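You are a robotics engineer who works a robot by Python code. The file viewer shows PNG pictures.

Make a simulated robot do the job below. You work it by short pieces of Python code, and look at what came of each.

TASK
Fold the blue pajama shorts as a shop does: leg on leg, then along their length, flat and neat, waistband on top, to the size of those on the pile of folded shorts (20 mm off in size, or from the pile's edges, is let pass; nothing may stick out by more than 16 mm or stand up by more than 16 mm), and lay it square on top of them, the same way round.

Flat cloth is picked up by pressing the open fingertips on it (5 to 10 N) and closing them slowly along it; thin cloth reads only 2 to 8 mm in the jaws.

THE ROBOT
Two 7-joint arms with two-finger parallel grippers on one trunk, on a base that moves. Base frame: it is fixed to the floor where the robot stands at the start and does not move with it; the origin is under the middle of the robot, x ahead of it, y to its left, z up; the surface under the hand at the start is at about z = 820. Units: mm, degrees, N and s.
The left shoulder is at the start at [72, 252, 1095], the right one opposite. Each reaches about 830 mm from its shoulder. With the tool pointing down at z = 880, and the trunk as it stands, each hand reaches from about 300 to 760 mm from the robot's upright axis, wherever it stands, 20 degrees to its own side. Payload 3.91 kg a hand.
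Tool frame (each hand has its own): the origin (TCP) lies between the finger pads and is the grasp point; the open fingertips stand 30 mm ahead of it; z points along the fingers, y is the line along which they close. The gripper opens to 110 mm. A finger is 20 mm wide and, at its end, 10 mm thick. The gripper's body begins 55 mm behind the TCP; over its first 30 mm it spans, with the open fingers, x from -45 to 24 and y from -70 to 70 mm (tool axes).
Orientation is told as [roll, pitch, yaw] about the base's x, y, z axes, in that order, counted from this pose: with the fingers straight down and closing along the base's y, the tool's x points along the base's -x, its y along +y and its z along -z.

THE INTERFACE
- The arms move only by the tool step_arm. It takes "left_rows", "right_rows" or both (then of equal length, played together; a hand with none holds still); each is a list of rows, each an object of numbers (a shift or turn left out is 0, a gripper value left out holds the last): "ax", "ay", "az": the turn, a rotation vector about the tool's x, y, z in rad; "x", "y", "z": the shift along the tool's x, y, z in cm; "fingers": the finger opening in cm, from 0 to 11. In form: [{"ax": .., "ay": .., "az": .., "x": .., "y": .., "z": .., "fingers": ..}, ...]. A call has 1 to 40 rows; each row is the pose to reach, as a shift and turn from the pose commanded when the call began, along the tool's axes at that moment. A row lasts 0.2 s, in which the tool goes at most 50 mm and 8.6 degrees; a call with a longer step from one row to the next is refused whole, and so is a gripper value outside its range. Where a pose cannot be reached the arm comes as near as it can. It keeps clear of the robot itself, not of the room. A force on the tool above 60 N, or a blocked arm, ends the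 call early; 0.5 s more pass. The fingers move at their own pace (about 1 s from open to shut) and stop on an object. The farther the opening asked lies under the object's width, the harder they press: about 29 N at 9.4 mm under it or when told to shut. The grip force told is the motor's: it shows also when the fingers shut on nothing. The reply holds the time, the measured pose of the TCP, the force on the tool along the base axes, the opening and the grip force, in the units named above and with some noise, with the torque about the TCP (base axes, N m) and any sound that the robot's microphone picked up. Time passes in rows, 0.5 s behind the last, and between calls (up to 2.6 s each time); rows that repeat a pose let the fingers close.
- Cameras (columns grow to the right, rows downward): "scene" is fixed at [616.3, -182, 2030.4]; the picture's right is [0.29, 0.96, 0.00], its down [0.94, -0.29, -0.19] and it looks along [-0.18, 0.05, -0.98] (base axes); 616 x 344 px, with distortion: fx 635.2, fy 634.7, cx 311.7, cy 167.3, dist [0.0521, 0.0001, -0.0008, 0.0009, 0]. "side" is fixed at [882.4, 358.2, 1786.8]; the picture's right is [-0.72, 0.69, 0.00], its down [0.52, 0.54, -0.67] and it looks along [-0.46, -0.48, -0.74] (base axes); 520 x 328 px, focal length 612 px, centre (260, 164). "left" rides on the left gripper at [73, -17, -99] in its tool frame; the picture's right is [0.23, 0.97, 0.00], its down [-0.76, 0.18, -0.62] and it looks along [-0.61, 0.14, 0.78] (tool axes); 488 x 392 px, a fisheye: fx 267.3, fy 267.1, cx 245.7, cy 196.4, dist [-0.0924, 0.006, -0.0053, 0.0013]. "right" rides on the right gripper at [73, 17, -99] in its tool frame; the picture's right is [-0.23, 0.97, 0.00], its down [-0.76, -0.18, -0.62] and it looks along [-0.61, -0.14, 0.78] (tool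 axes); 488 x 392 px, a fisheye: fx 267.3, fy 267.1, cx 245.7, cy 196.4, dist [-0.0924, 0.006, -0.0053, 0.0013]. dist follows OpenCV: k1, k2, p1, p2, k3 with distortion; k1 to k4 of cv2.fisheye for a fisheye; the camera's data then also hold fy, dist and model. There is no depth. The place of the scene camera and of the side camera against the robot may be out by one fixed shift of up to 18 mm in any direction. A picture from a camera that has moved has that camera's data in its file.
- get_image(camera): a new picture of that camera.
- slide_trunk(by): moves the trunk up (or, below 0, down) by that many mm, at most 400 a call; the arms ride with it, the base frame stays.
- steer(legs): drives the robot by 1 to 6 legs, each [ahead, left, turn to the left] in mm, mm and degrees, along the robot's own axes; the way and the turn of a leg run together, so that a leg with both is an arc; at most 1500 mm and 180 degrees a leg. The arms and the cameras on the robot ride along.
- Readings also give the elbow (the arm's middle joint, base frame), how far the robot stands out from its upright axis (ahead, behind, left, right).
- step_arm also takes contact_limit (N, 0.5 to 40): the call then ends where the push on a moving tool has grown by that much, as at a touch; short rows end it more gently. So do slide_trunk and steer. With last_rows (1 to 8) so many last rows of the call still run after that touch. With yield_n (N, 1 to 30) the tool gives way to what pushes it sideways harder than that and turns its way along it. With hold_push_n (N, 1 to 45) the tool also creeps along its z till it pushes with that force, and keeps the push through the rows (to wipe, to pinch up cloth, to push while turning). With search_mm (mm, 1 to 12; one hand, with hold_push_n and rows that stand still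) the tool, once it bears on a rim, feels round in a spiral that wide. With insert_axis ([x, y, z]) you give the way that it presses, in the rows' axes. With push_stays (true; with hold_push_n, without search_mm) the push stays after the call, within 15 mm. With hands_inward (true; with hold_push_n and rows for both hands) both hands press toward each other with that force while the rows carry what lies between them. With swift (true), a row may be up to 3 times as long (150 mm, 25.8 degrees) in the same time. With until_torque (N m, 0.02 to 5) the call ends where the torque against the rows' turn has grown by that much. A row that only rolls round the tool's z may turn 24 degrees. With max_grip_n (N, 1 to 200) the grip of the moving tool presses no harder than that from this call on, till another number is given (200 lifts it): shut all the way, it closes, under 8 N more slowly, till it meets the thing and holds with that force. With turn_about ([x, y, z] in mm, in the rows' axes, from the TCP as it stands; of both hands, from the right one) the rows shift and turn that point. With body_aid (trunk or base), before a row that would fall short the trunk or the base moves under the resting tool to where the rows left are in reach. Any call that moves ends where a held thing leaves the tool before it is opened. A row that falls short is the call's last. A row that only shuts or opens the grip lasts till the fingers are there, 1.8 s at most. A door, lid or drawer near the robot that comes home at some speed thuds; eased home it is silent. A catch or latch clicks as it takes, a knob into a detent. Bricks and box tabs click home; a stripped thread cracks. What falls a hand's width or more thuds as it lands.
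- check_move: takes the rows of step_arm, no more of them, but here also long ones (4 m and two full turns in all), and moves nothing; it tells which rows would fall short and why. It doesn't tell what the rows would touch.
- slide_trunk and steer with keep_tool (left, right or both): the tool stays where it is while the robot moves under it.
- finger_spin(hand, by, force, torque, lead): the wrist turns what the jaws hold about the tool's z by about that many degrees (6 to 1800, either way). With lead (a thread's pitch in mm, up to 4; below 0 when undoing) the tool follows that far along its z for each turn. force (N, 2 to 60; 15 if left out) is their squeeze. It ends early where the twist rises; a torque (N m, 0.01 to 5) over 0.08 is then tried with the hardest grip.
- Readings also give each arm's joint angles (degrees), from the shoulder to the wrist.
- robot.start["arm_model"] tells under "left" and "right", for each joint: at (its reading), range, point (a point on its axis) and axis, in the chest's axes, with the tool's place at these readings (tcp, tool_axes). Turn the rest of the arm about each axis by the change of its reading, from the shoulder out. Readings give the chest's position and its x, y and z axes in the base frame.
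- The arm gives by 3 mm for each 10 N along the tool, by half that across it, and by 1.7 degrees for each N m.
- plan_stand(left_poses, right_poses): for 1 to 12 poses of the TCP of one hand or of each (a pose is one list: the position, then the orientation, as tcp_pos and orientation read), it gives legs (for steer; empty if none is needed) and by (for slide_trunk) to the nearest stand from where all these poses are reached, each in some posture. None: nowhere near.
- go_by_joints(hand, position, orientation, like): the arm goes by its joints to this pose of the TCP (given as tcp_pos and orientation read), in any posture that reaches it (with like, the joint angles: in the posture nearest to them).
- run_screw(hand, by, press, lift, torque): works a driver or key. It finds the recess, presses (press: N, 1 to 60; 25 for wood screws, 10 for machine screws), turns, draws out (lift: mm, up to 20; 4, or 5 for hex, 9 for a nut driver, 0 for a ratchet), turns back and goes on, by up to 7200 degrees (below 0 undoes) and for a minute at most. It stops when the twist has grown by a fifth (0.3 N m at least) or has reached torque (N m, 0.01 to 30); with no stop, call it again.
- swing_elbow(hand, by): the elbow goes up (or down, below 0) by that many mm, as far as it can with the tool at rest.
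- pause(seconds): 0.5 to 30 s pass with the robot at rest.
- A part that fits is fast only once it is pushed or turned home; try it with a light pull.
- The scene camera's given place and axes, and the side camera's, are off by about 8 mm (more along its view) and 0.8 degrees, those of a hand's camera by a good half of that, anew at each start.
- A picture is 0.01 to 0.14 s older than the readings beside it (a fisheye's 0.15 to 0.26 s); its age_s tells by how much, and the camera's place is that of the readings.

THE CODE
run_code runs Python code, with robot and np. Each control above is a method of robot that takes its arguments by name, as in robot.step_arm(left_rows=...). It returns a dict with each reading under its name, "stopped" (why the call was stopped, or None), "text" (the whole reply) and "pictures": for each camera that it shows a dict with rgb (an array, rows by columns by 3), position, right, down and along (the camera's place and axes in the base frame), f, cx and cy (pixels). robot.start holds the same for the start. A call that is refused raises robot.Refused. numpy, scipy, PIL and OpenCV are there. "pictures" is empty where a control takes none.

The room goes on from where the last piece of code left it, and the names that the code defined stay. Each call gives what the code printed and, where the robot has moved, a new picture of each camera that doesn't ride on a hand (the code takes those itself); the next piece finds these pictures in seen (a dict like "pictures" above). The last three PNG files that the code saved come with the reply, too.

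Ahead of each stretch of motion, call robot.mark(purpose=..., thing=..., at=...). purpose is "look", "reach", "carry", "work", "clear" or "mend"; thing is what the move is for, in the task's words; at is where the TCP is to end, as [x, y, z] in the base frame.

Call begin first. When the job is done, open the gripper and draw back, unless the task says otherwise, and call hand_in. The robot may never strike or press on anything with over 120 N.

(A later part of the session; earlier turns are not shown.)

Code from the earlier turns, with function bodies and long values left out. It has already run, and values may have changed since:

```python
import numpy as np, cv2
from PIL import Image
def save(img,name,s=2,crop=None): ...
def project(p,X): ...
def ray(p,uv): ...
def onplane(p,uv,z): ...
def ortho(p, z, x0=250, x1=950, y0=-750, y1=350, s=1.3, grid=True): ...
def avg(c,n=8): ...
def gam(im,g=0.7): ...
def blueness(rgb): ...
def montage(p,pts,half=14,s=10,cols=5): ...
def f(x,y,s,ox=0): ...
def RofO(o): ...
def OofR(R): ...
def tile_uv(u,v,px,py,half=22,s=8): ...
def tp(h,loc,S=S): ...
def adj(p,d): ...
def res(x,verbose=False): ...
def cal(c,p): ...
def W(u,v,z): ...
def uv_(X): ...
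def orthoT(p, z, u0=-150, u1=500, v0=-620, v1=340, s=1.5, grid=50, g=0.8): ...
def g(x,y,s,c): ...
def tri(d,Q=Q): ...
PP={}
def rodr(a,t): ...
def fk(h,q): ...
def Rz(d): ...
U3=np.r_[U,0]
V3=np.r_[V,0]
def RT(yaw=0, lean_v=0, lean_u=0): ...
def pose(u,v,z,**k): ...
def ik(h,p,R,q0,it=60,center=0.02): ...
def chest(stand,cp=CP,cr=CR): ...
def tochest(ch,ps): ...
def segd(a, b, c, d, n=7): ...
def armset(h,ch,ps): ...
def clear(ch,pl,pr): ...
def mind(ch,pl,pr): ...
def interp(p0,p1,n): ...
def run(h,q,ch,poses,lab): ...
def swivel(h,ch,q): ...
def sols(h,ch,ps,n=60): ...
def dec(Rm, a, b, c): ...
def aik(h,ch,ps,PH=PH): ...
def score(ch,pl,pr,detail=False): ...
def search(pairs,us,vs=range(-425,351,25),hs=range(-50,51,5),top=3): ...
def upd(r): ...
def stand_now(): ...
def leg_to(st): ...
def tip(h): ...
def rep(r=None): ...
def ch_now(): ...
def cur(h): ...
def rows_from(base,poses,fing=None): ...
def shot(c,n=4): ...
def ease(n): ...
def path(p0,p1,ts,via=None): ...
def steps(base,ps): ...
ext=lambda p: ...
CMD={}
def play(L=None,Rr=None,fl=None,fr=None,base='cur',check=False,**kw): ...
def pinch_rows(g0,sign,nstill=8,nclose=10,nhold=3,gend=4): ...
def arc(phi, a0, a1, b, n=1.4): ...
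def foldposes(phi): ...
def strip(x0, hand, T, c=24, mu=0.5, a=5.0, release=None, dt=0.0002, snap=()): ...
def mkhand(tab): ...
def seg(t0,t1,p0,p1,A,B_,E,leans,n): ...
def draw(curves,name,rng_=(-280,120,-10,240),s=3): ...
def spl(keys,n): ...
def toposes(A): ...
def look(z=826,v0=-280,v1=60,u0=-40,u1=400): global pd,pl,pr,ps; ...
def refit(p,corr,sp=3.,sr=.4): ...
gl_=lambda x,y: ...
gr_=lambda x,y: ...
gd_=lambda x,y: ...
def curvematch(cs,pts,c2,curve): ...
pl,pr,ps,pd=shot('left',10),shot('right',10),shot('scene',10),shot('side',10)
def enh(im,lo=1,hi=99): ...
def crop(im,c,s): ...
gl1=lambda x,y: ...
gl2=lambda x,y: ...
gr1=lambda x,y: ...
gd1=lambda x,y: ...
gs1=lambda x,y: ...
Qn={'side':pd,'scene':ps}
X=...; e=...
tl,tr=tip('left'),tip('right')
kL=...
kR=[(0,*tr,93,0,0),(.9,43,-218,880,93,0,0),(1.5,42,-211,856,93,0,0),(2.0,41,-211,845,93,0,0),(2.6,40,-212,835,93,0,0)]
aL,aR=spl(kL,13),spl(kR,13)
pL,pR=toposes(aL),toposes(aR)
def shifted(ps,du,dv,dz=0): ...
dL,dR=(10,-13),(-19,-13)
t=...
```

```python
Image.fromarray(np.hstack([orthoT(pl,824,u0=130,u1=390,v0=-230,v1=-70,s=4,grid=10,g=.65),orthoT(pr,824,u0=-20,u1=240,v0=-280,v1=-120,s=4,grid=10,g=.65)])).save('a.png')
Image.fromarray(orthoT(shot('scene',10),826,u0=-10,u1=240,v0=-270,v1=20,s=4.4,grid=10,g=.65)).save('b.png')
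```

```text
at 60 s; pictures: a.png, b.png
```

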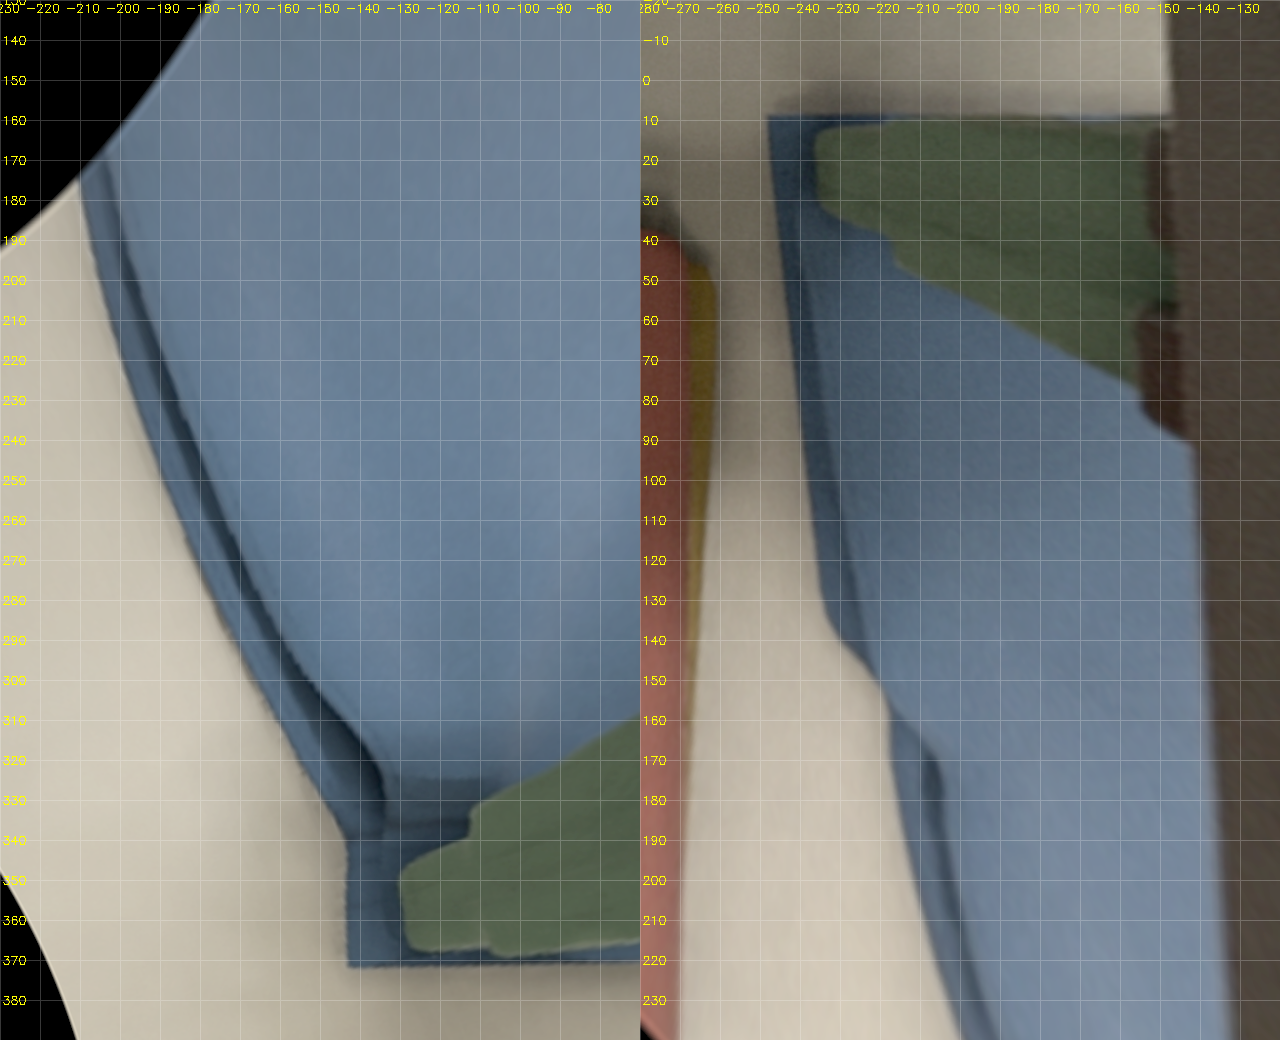

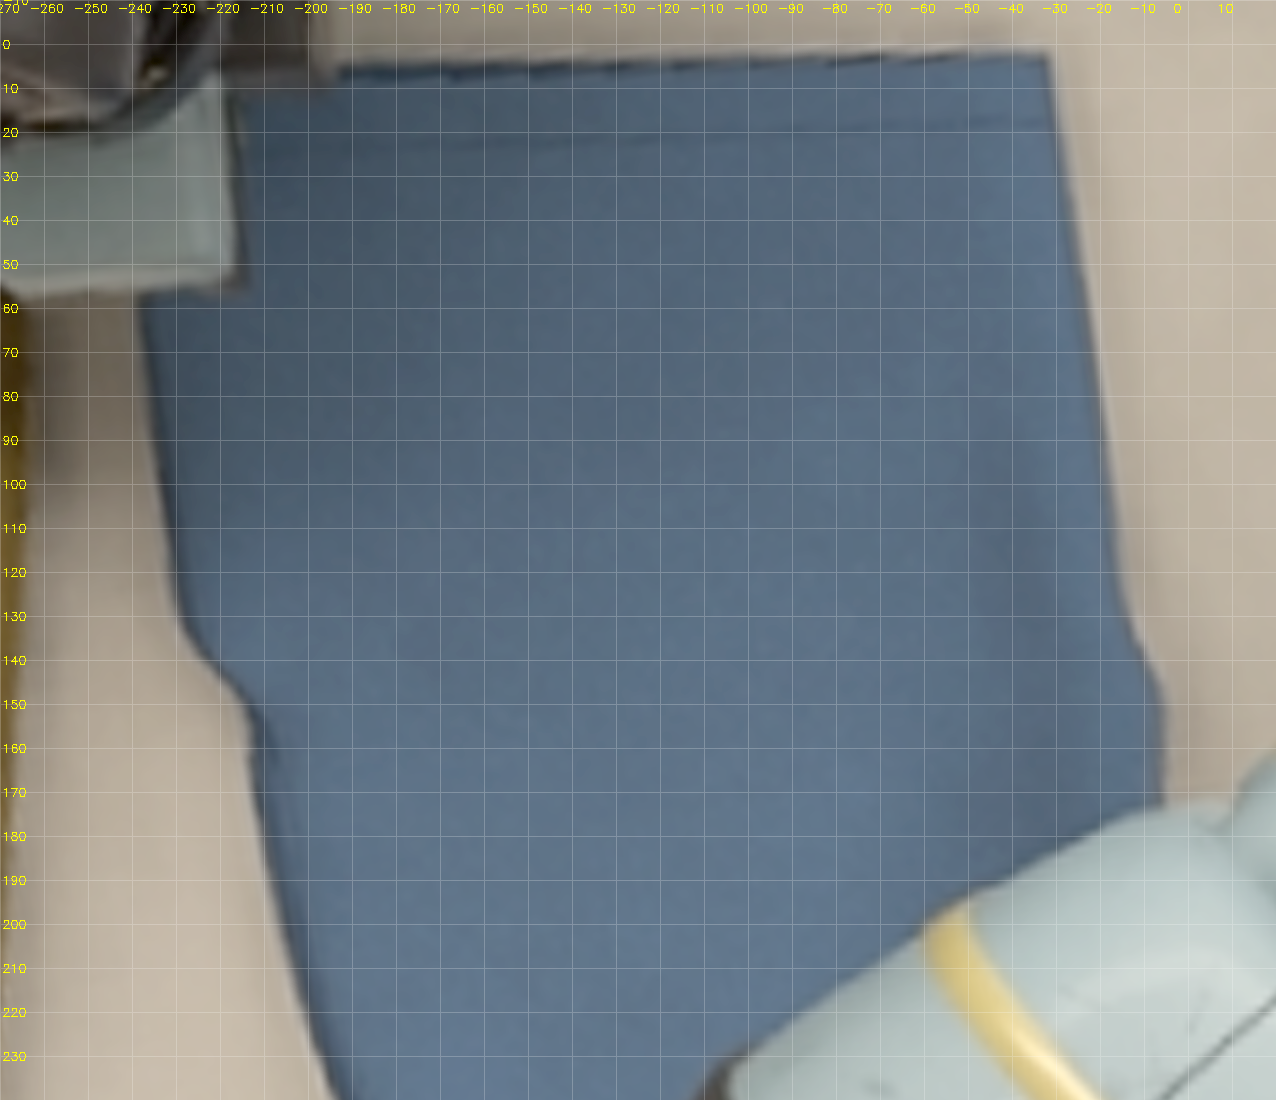

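```python
tl,tr=tip('left'),tip('right')
kL=[(0,*tl,96,4,-6),(.5,356,-123,862,96,4,-6),(1.0,325,-100,892,95,3,-5),(1.9,205,-38,895,92,1,-1),(2.8,157,-22,860,91,0,0)]
kR=[(0,*tr,93,0,0),(.5,21,-224,860,93,0,0),(1.0,45,-222,884,94,0,0),(1.9,130,-208,885,96,0,0),(2.8,162,-205,858,97,0,0)]
aL,aR=spl(kL,14),spl(kR,14); pL,pR=toposes(aL),toposes(aR)
fg=[0,0,0]+list(np.linspace(0,64,10)[1:])+[64,64]
print(steps(cur('left'),pL),steps(cur('right'),pR))
t=robot.check_move(left_rows=rows_from(cur('left'),pL+ext(pL[-1]),fg+[64,64]),right_rows=rows_from(cur('right'),pR+ext(pR[-1]),fg+[64,64]))['text']; print(t)
if 'every row' in t:
    robot.mark(purpose='reach',thing='blue pajama shorts (crosswise fold line)',at=[float(x) for x in shifted(pR[-1],0,0,-30)[:3]])
    r=play(pL,pR,fg,fg); look()
    Image.fromarray(np.hstack([orthoT(pl,830,u0=40,u1=280,v0=-120,v1=40,s=4,grid=10,g=.65),orthoT(pr,827,u0=40,u1=280,v0=-280,v1=-120,s=4,grid=10,g=.65)])).save('b.png')
```

```text
(np.float64(34.8), np.float64(1.4)) (np.float64(22.6), np.float64(0.5))
every row is in reach
stopped: None t 62.9
stand [-346.7  -50.   -14.8] chest [99.4, -22.8, 1104.7]
left tip [158.3 -21.4 858.3] ori [-0.3, 0.1, 65.9] F(uvz) [-0.1  0.2  0.1] gap 64.0 grip 0.1 q [135.2, 36.6, -111.6, 109.8, -82.8, 74.2, -4.7]
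right tip [ 162.1 -206.1  856.2] ori [0.3, -0.1, 72.2] F(uvz) [0.2 0.3 0.4] gap 64.2 grip 0.0 q [116.9, 13.1, -88.6, 83.8, 87.1, -90.4, -41.1]
["left joints allow a turn about the tool's z of: [160.0, -190.0]", "right joints allow a turn about the tool's z of: [210.0, -130.0]", 'stops so far: 1']
at 63 s; pictures: scene, side, a.png, c.png, b.png
```

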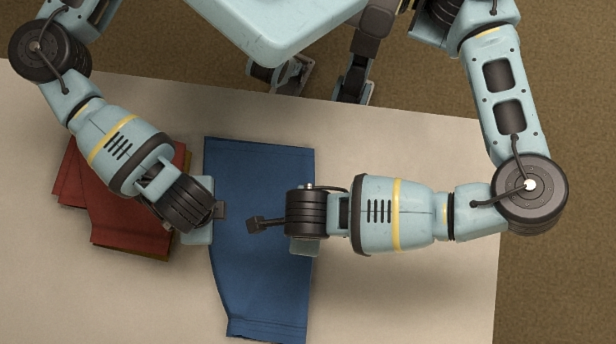

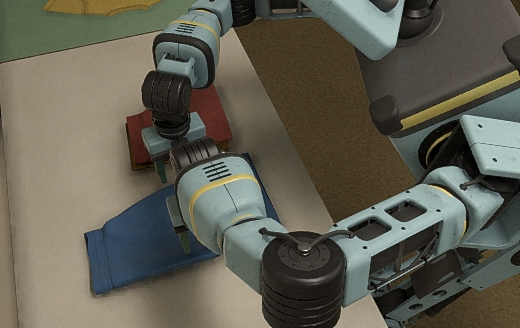

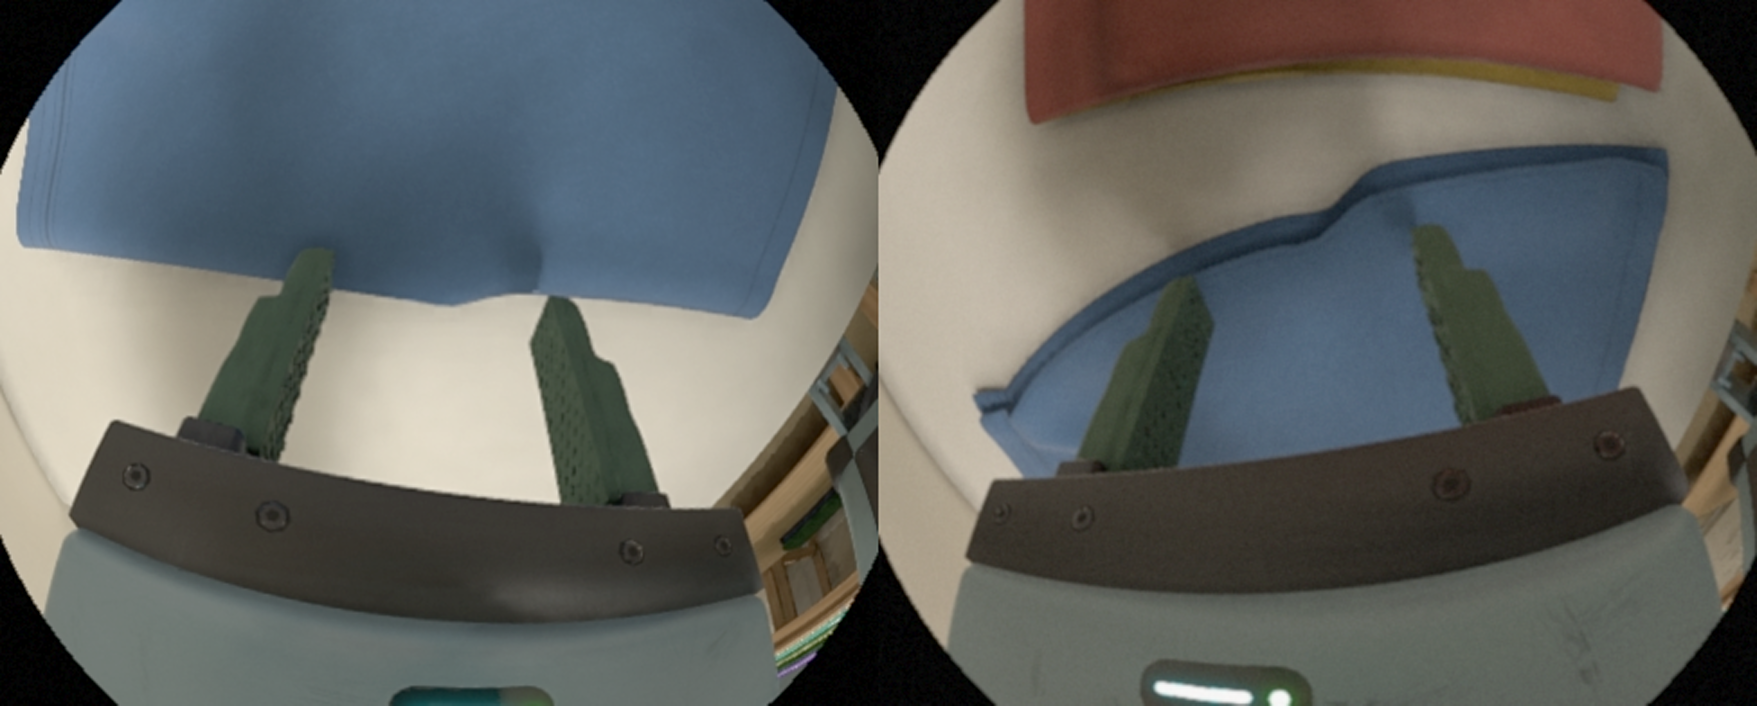

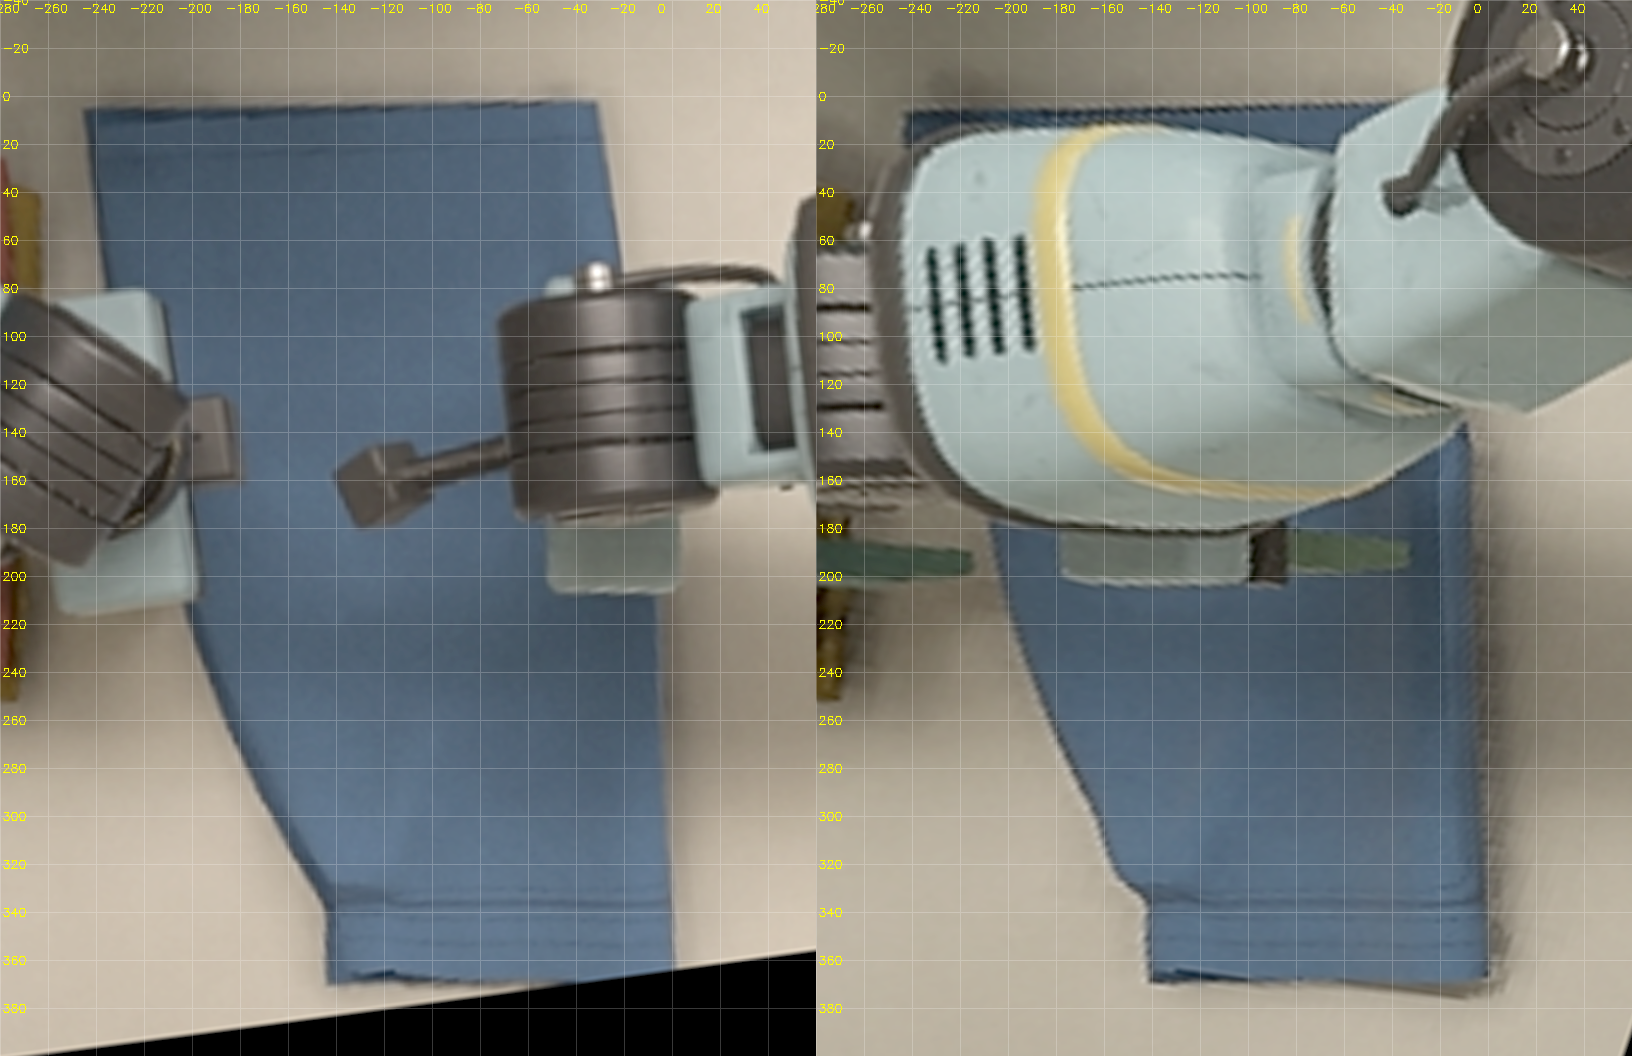

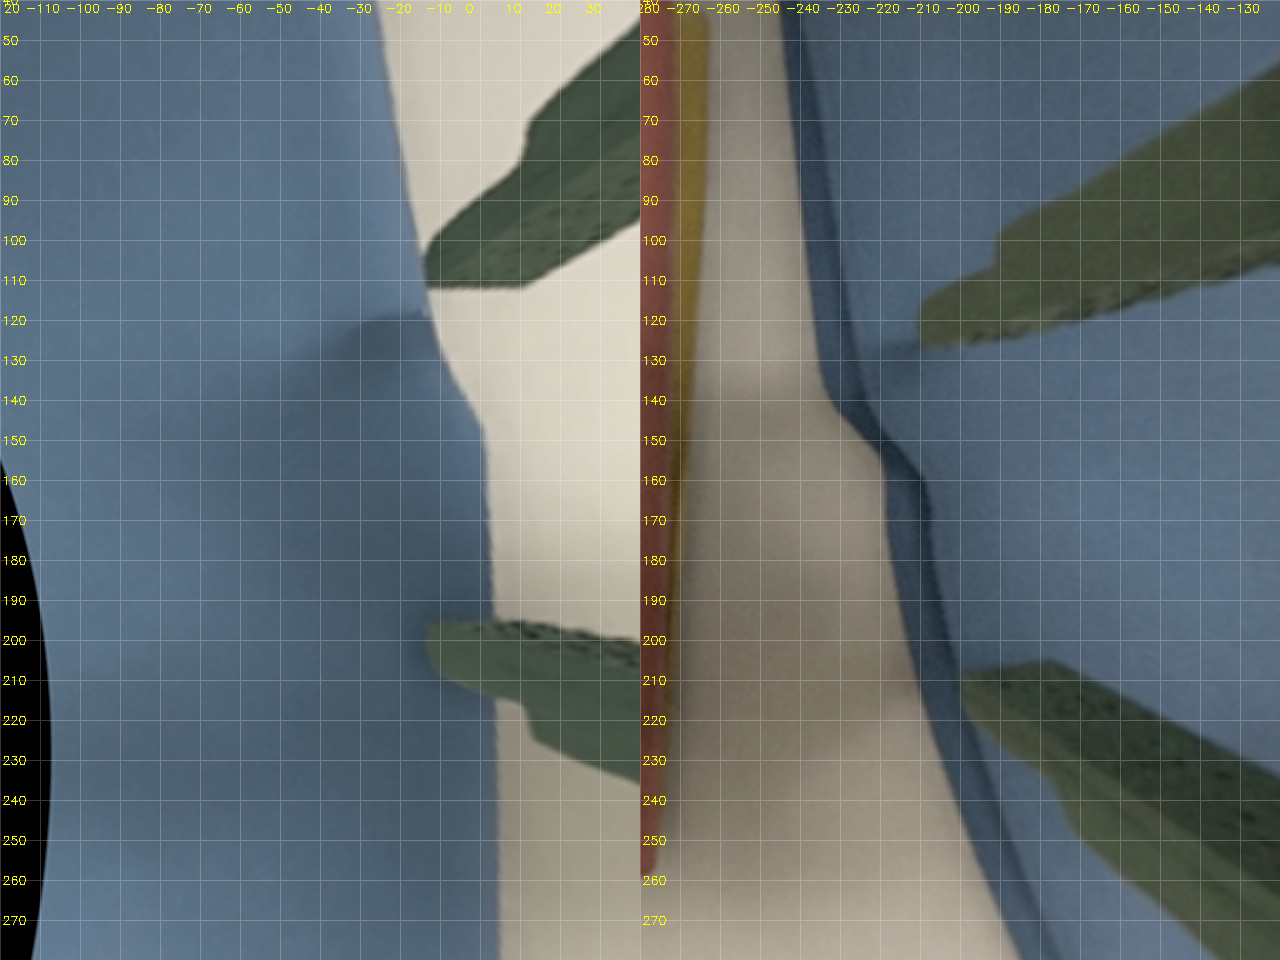

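```python
gl=pose(155,-23,838,yaw=91); gr=pose(161,-207,836,yaw=97)
r=play(path(cur('left'),gl,ease(3)),path(cur('right'),gr,ease(3)))
rows=[dict(fingers=6.4) for _ in range(7)]+[dict(fingers=float(g_/10)) for g_ in np.linspace(64,0,16)[1:]]+[dict(fingers=0.)]
r=robot.step_arm(left_rows=rows,right_rows=rows,hold_push_n=10); rep(r)
look()
save(np.hstack([gam(pl['rgb'],.6)[70:260,120:370],gam(pr['rgb'],.6)[70:260,120:370]]),'b.png',3.6)
```

```text
stopped: None t 63.8
stand [-346.7  -50.   -14.8] chest [99.5, -22.9, 1104.7]
left tip [154.6 -22.2 836.9] ori [-0.2, -0.4, 66.4] F(uvz) [-0.   0.1  0.2] gap 64.0 grip 0.1 q [133.1, 35.8, -112.7, 109.8, -85.1, 72.9, -2.9]
right tip [ 161.5 -206.8  836.3] ori [-0.2, -0.1, 72.1] F(uvz) [0.  0.1 0.4] gap 64.2 grip 0.0 q [115.0, 13.4, -89.5, 84.2, 85.0, -88.6, -40.8]
["left joints allow a turn about the tool's z of: [160.0, -180.0]", "right joints allow a turn about the tool's z of: [210.0, -130.0]", 'stops so far: 1']
stopped: None t 71.6
stand [-346.7  -50.   -14.8] chest [98.5, -22.4, 1104.5]
left tip [154.6 -23.4 825.5] ori [-0.2, 0.1, 66.3] F(uvz) [ 0.8 -0.3 10.4] gap 9.3 grip 27.8 q [131.3, 35.8, -112.7, 109.4, -86.7, 71.8, -2.9]
right tip [ 160.4 -205.7  826.9] ori [-0.3, -0.1, 72.2] F(uvz) [-0.3  0.3  9.4] gap 6.3 grip 23.9 q [113.9, 13.3, -89.6, 84.1, 83.9, -88.0, -40.8]
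at 72 s; pictures: scene, side, a.png, c.png, b.png
```

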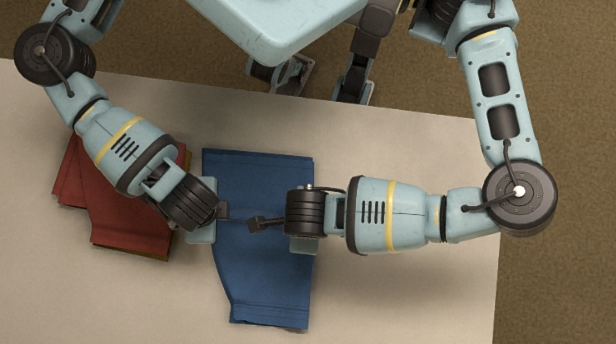

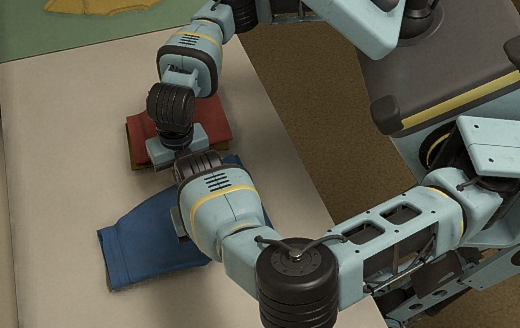

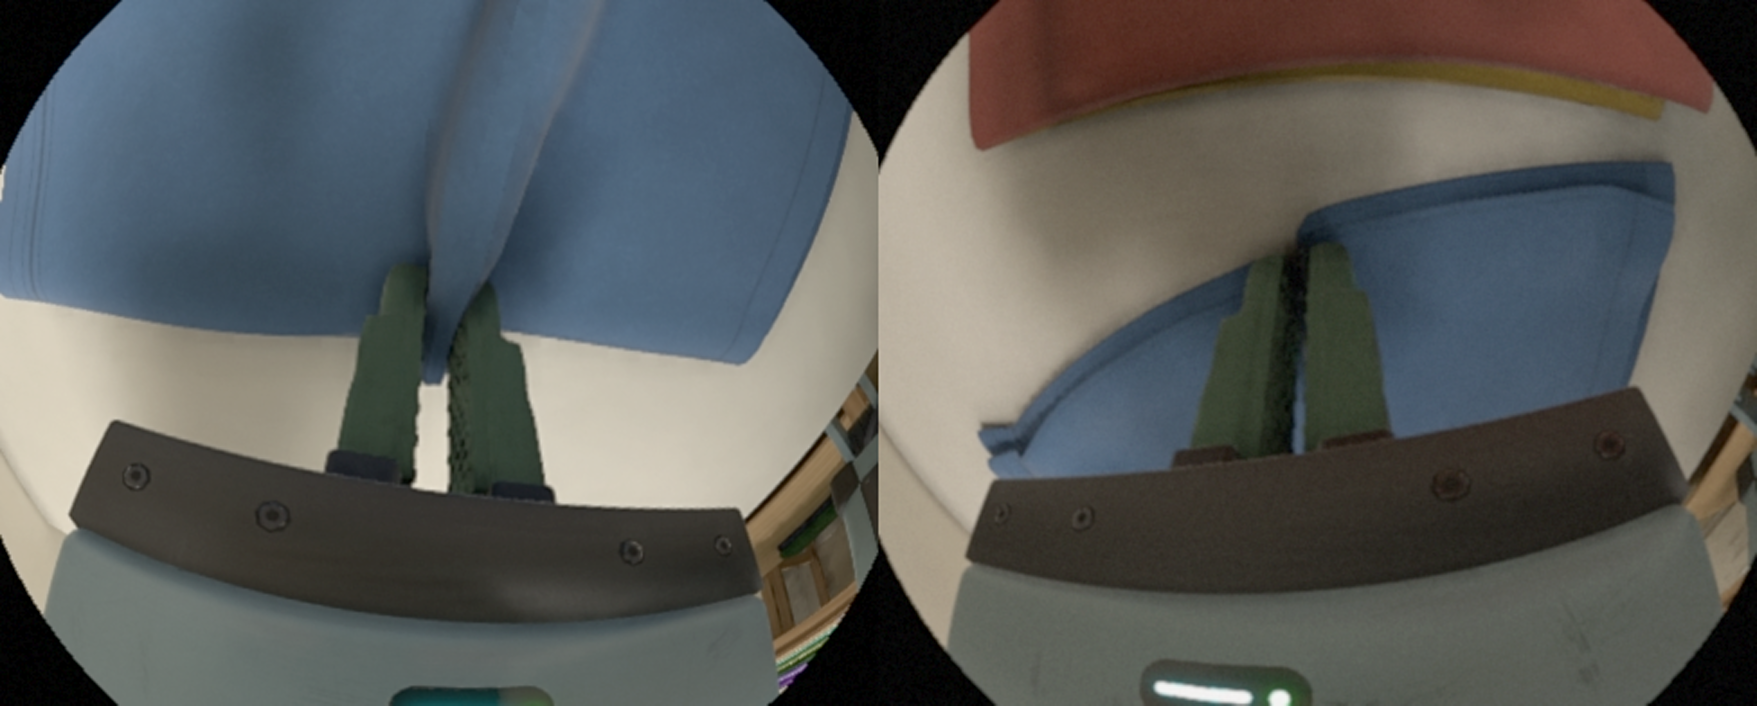

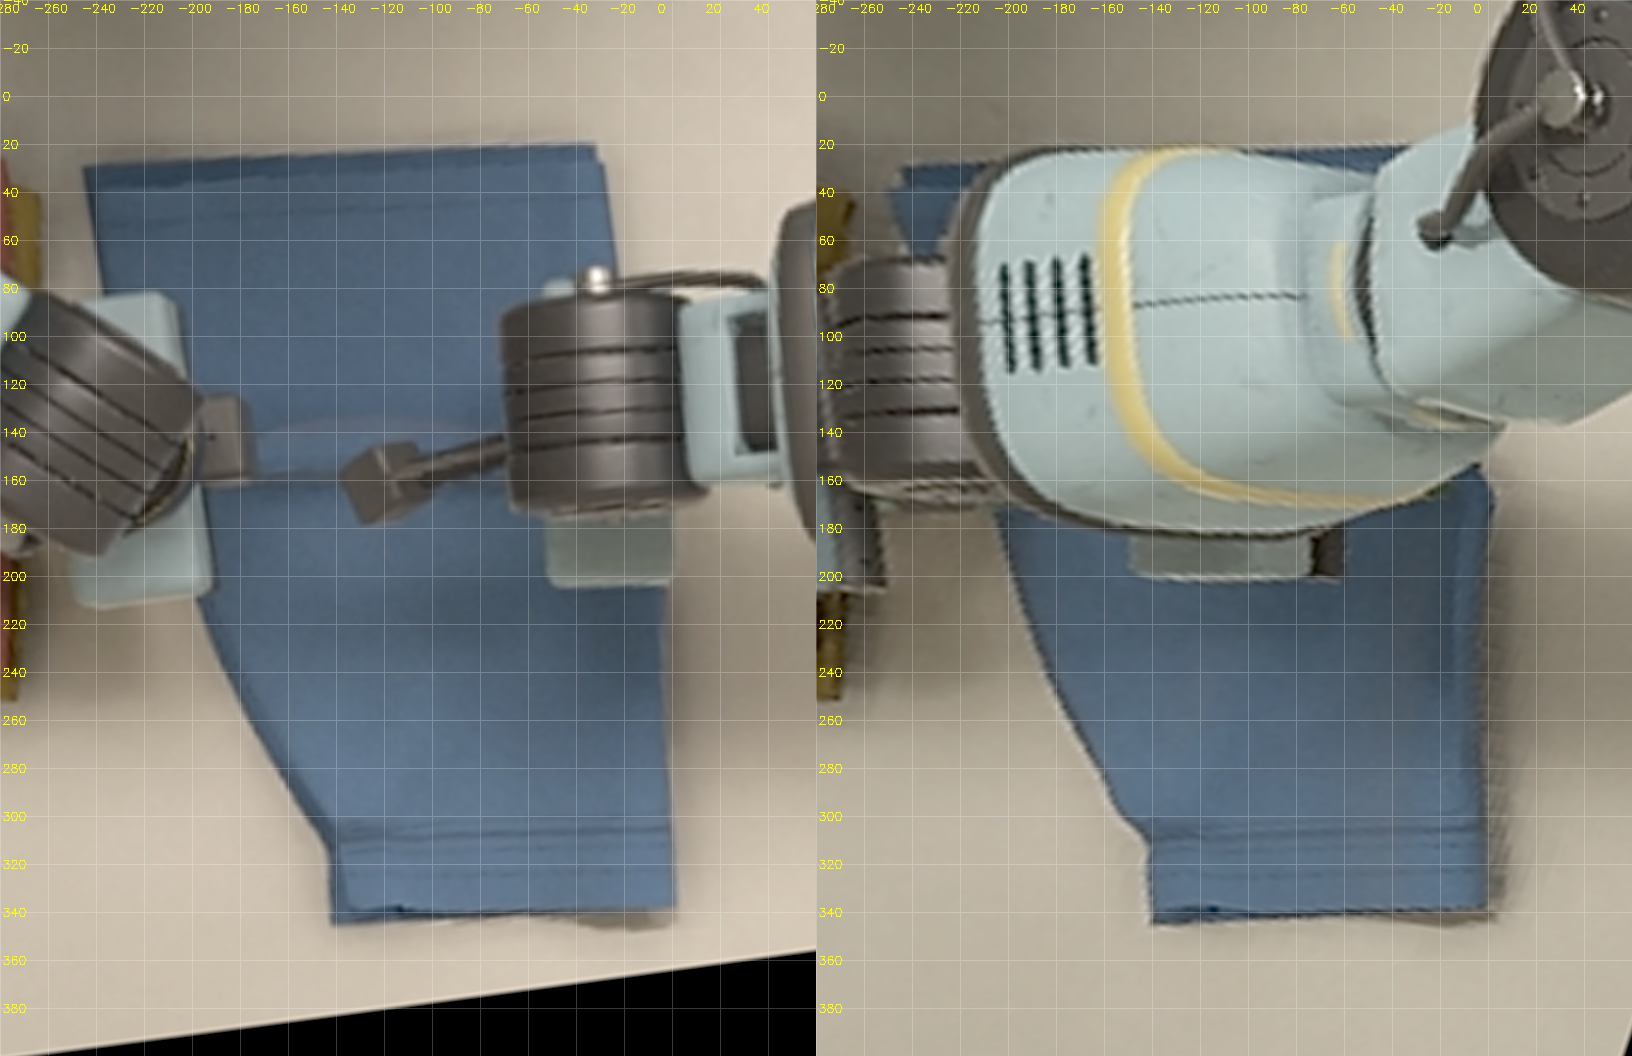

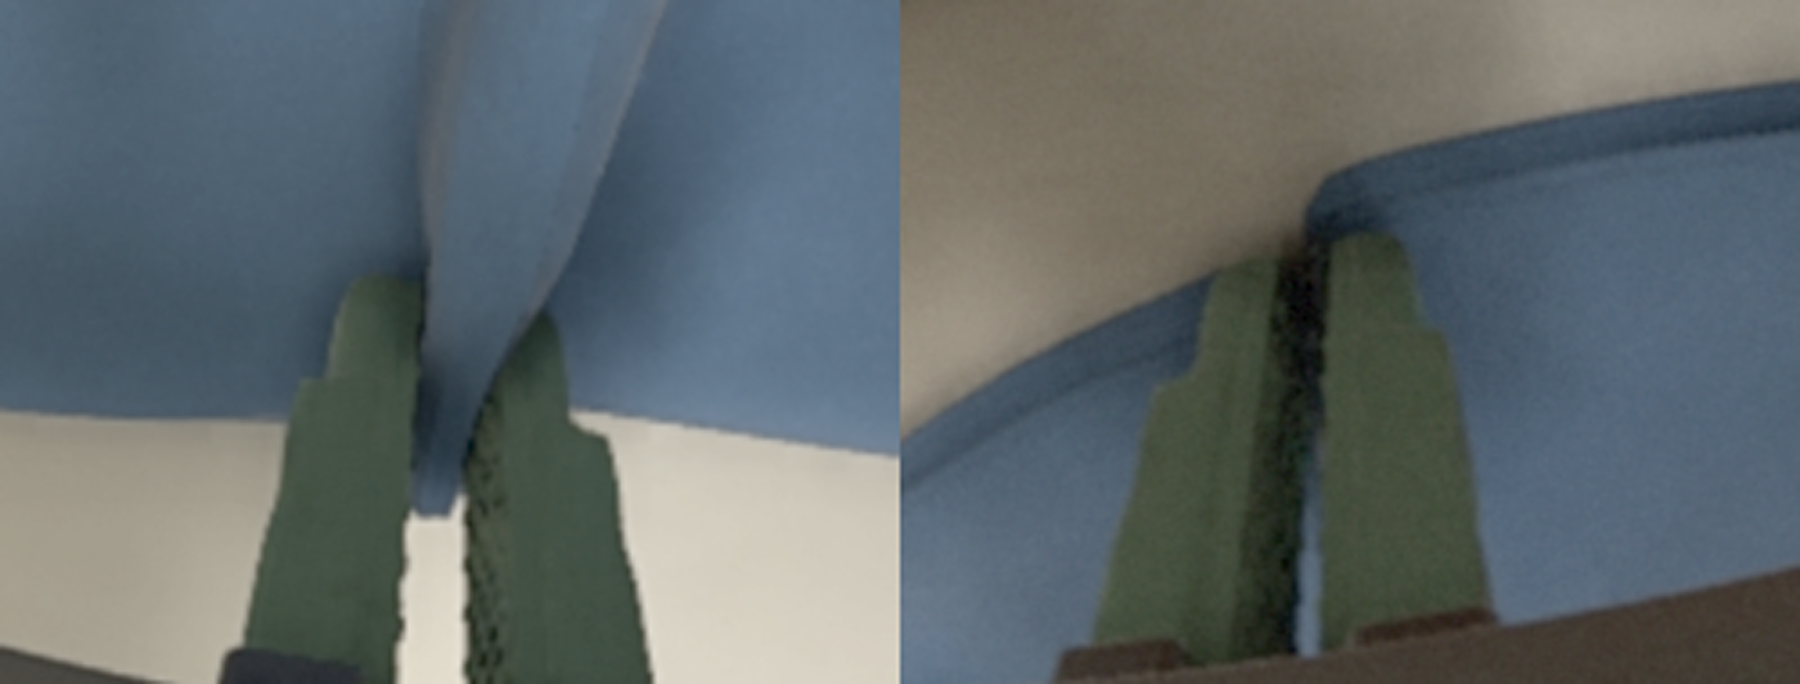

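```python
tl,tr=tip('left'),tip('right')
def pair(u,v,z,rot,lean,yl=0,yr=3,span=182.5):
    # left tip at (u,v,z); the line to the right tip turned by rot (deg, + = anticlockwise from above)
    a=np.radians(rot); du,dv=span*np.sin(a),-span*np.cos(a)
    def ps(uu,vv,zz,yw):
        R=Rz(rot)@RT(yaw=90+yw,lean_u=lean); return list(W(uu,vv,zz)-30*R[:,2])+list(OofR(R))
    return ps(u,v,z,yl),ps(u+du,v+dv,z+1,yr)
rot0=np.degrees(np.arctan2(tr[0]-tl[0],tl[1]-tr[1])); print(rot0,np.linalg.norm((tr-tl)[:2]))
kC=[(0,tl[0],tl[1],tl[2]-3,rot0,0,-.8,5.2),(.5,tl[0],tl[1],845,rot0,0,-.8,5),(1.6,tl[0],tl[1],950,rot0,0,0,4),(2.6,tl[0]+3,tl[1]-6,1040,rot0-.3,-4,0,3),(3.2,172,-50,1070,1,-10,0,3),(4.4,230,-205,1075,-.3,-22,0,3),(5.6,268,-287,1066,-1,-30,0,3)]
aC=spl(kC,28); cL,cR=map(list,zip(*[pair(*a) for a in aC]))
print(steps(cur('left'),cL),steps(cur('right'),cR))
for le in (-40,-48,-55):
    kD=[(0,268,-287,1066,-1,-30,0,3),(1,215,-287,1000,-1,-32,0,3),(2,150,-287,935,-1,-38,0,3),(3,57,-287,860,-1,le,0,3)]
    dL,dR=map(list,zip(*[pair(*a) for a in spl(kD,10)]))
    wd=[list(np.array(p[-1][:3])-40*RofO(p[-1][3:])[:,2])+p[-1][3:] for p in(dL,dR)]
    print(le,robot.check_move(left_rows=rows_from(cur('left'),cL+dL+[wd[0]]),right_rows=rows_from(cur('right'),cR+dR+[wd[1]]))['text'])
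    print([round(score(ch_now(),a,b)) for a,b in zip(cL[::4]+dL,cR[::4]+dR)])
```

```text
1.8069752747787209 182.34491874147437
(np.float64(33.2), np.float64(2.2)) (np.float64(33.0), np.float64(2.2))
-40 left hand would fall short: row 28 (row 28: the arm would meet the robot's body; short by 10.0 mm and 1.0 degrees; another posture of the arm reaches the last pose; with body_aid the robot looks for a place from which the rows are in reach)
[67, 67, 67, 67, 67, 67, 67, 52, 58, 62, 65, 65, 63, 58, 51, 45, 35]
-48 left hand would fall short: row 28, 39 (row 28: the arm would meet the robot's body; short by 10.0 mm and 1.0 degrees; no clear posture reaches the last pose from here; it does with the base -71.0 mm ahead and -71.0 to the left and the trunk moved by 150.0; it does with the tool turned by [-2.0, 13.0, -8.0] degrees about the base axes; with body_aid the robot looks for a place from which the rows are in reach)
[67, 67, 67, 67, 67, 67, 67, 52, 58, 62, 65, 65, 63, 58, 50, 38, 22]
-55 left hand would fall short: row 28, 38, 39 (row 28: the arm would meet the robot's body; short by 10.0 mm and 1.0 degrees; no clear posture reaches the last pose from here; it does with the base -71.0 mm ahead and -71.0 to the left and the trunk moved by 150.0; it does with the tool turned by [-2.0, 25.0, -17.0] degrees about the base axes; with body_aid the robot looks for a place from which the rows are in reach)
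[67, 67, 67, 67, 67, 67, 67, 52, 58, 62, 65, 65, 63, 58, 48, 34, 14]
at 72 s; pictures: scene, side
```

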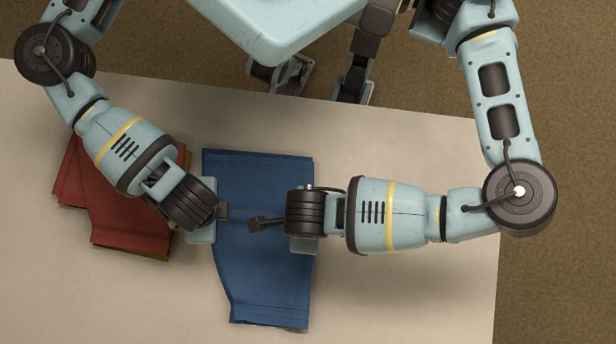

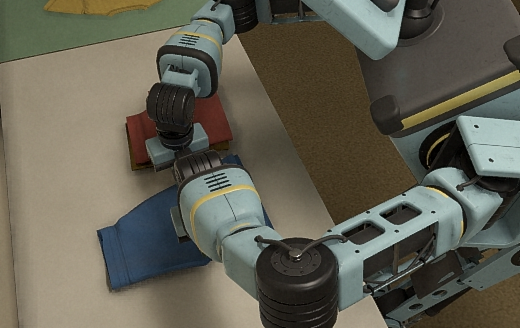

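```python
kD=[(0,262,-287,1060,-1,-33,0,3),(1,215,-287,1000,-1,-35,0,3),(2,150,-287,935,-1,-42,0,3),(3,57,-287,860,-1,-56,0,3)]
prs=[pair(*k[1:]) for k in kD]; prs.append(tuple(list(np.array(p[:3])-45*RofO(p[3:])[:,2])+p[3:] for p in prs[-1]))
out=[]
for u in range(-500,-379,20):
    for v in range(-420,-139,40):
        for hd in (-15,-8,0):
            sc=[round(score(chest((u,v,hd)),a,b)) for a,b in prs]
            out.append((min(sc),u,v,hd,sc))
out.sort(reverse=True)
for o in out[:12]: print(o)
print([o for o in out if o[3]==-15][:5])
print([round(score(ch_now(),a,b)) for a,b in prs])
for o in (out[0],[o for o in out if o[3]==-15][0]):
    print([score(chest(o[1:4]),a,b,True) for a,b in prs])
```

```text
(53, -500, -300, -8, [53, 67, 67, 67, 55])
(51, -500, -380, 0, [67, 67, 67, 67, 51])
(47, -500, -260, -8, [67, 67, 67, 67, 47])
(42, -460, -140, -15, [67, 67, 67, 67, 42])
(41, -460, -260, -15, [67, 67, 67, 66, 41])
(40, -480, -300, -8, [67, 67, 67, 67, 40])
(38, -460, -180, -15, [67, 67, 67, 67, 38])
(38, -500, -340, 0, [67, 67, 67, 67, 38])
(37, -460, -220, -15, [67, 67, 67, 67, 37])
(37, -480, -380, 0, [67, 67, 67, 67, 37])
(37, -500, -420, 0, [67, 67, 67, 67, 37])
(34, -480, -220, -15, [34, 67, 67, 67, 53])
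[(42, -460, -140, -15, [67, 67, 67, 67, 42]), (41, -460, -260, -15, [67, 67, 67, 66, 41]), (38, -460, -180, -15, [67, 67, 67, 67, 38]), (37, -460, -220, -15, [67, 67, 67, 67, 37]), (34, -480, -220, -15, [34, 67, 67, 67, 53])]
[51, 64, 58, 13, -999]
[(53, 67, np.float64(48.0), 20, np.float64(40.0), 13), (67, 67, np.float64(48.0), 18, np.float64(48.0), 19), (67, 67, np.float64(48.0), 17, np.float64(56.0), 23), (67, 67, np.float64(56.0), 18, np.float64(64.0), 22), (55, 67, np.float64(48.0), 15, np.float64(56.0), 14)]
[(67, 67, np.float64(48.0), 18, np.float64(48.0), 17), (67, 67, np.float64(40.0), 17, np.float64(56.0), 22), (67, 67, np.float64(40.0), 17, np.float64(64.0), 25), (67, 67, np.float64(56.0), 18, np.float64(72.0), 19), (42, 67, np.float64(48.0), 13, np.float64(56.0), 11)]
at 72 s; pictures: none, as the robot has not moved
```

```python
kC=[(0,tl[0],tl[1],tl[2],rot0,0,-.8,5.2),(.5,tl[0],tl[1],848,rot0,0,-.8,5),(1.7,tl[0],tl[1],952,rot0,0,0,4),(2.8,tl[0]+3,tl[1]-6,1042,rot0-.3,-4,0,3),(3.4,170,-45,1072,1,-10,0,3),(4.8,222,-190,1078,-.3,-22,0,3),(6.2,256,-265,1075,-1,-32,0,3)]
aC=spl(kC,31); cL,cR=map(list,zip(*[pair(*a) for a in aC]))
t=robot.check_move(left_rows=rows_from(cur('left'),cL),right_rows=rows_from(cur('right'),cR))['text']; print(t)
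def look2():
    global pl,pr,ps,pd
    pl,pr,ps,pd=shot('left'),shot('right'),shot('scene'),shot('side')
    save(np.hstack([gam(pl['rgb']),gam(pr['rgb'])]),'a.png',1.8)
    save(gam(pd['rgb'],.6),'b.png',5,(40,0,320,230))
    Image.fromarray(np.hstack([orthoT(p,848,u0=-30,u1=340,v0=-560,v1=-220,s=2.5,grid=20,g=.65) for p in(ps,pd)])).save('c.png')
if 'every row' in t:
    robot.mark(purpose='carry',thing='blue pajama shorts (fold along their length and take to the pile)',at=[float(x) for x in pair(57,-287,860,-1,-55)[0][:3]])
    r=play(cL,cR); look2()
```

```text
every row is in reach
stopped: None t 78.4
stand [-346.7  -50.   -14.8] chest [99.4, -22.7, 1104.9]
left tip [ 257.  -265.8 1067.4] ori [-31.7, -0.4, 64.3] F(uvz) [-0.3 -0.6 -1.1] gap 6.8 grip 20.3 q [147.9, -7.1, -104.6, 59.7, -88.5, 83.1, -11.2]
right tip [ 253.8 -447.8 1070.3] ori [-31.7, 1.6, 66.8] F(uvz) [ 0.   0.9 -0.3] gap 6.1 grip 22.9 q [131.1, 39.0, -78.7, 81.9, 80.3, -81.5, -63.5]
["left joints allow a turn about the tool's z of: [160.0, -180.0]", "right joints allow a turn about the tool's z of: [240.0, -110.0]", 'stops so far: 1']
at 79 s; pictures: scene, side, a.png, b.png, c.png
```

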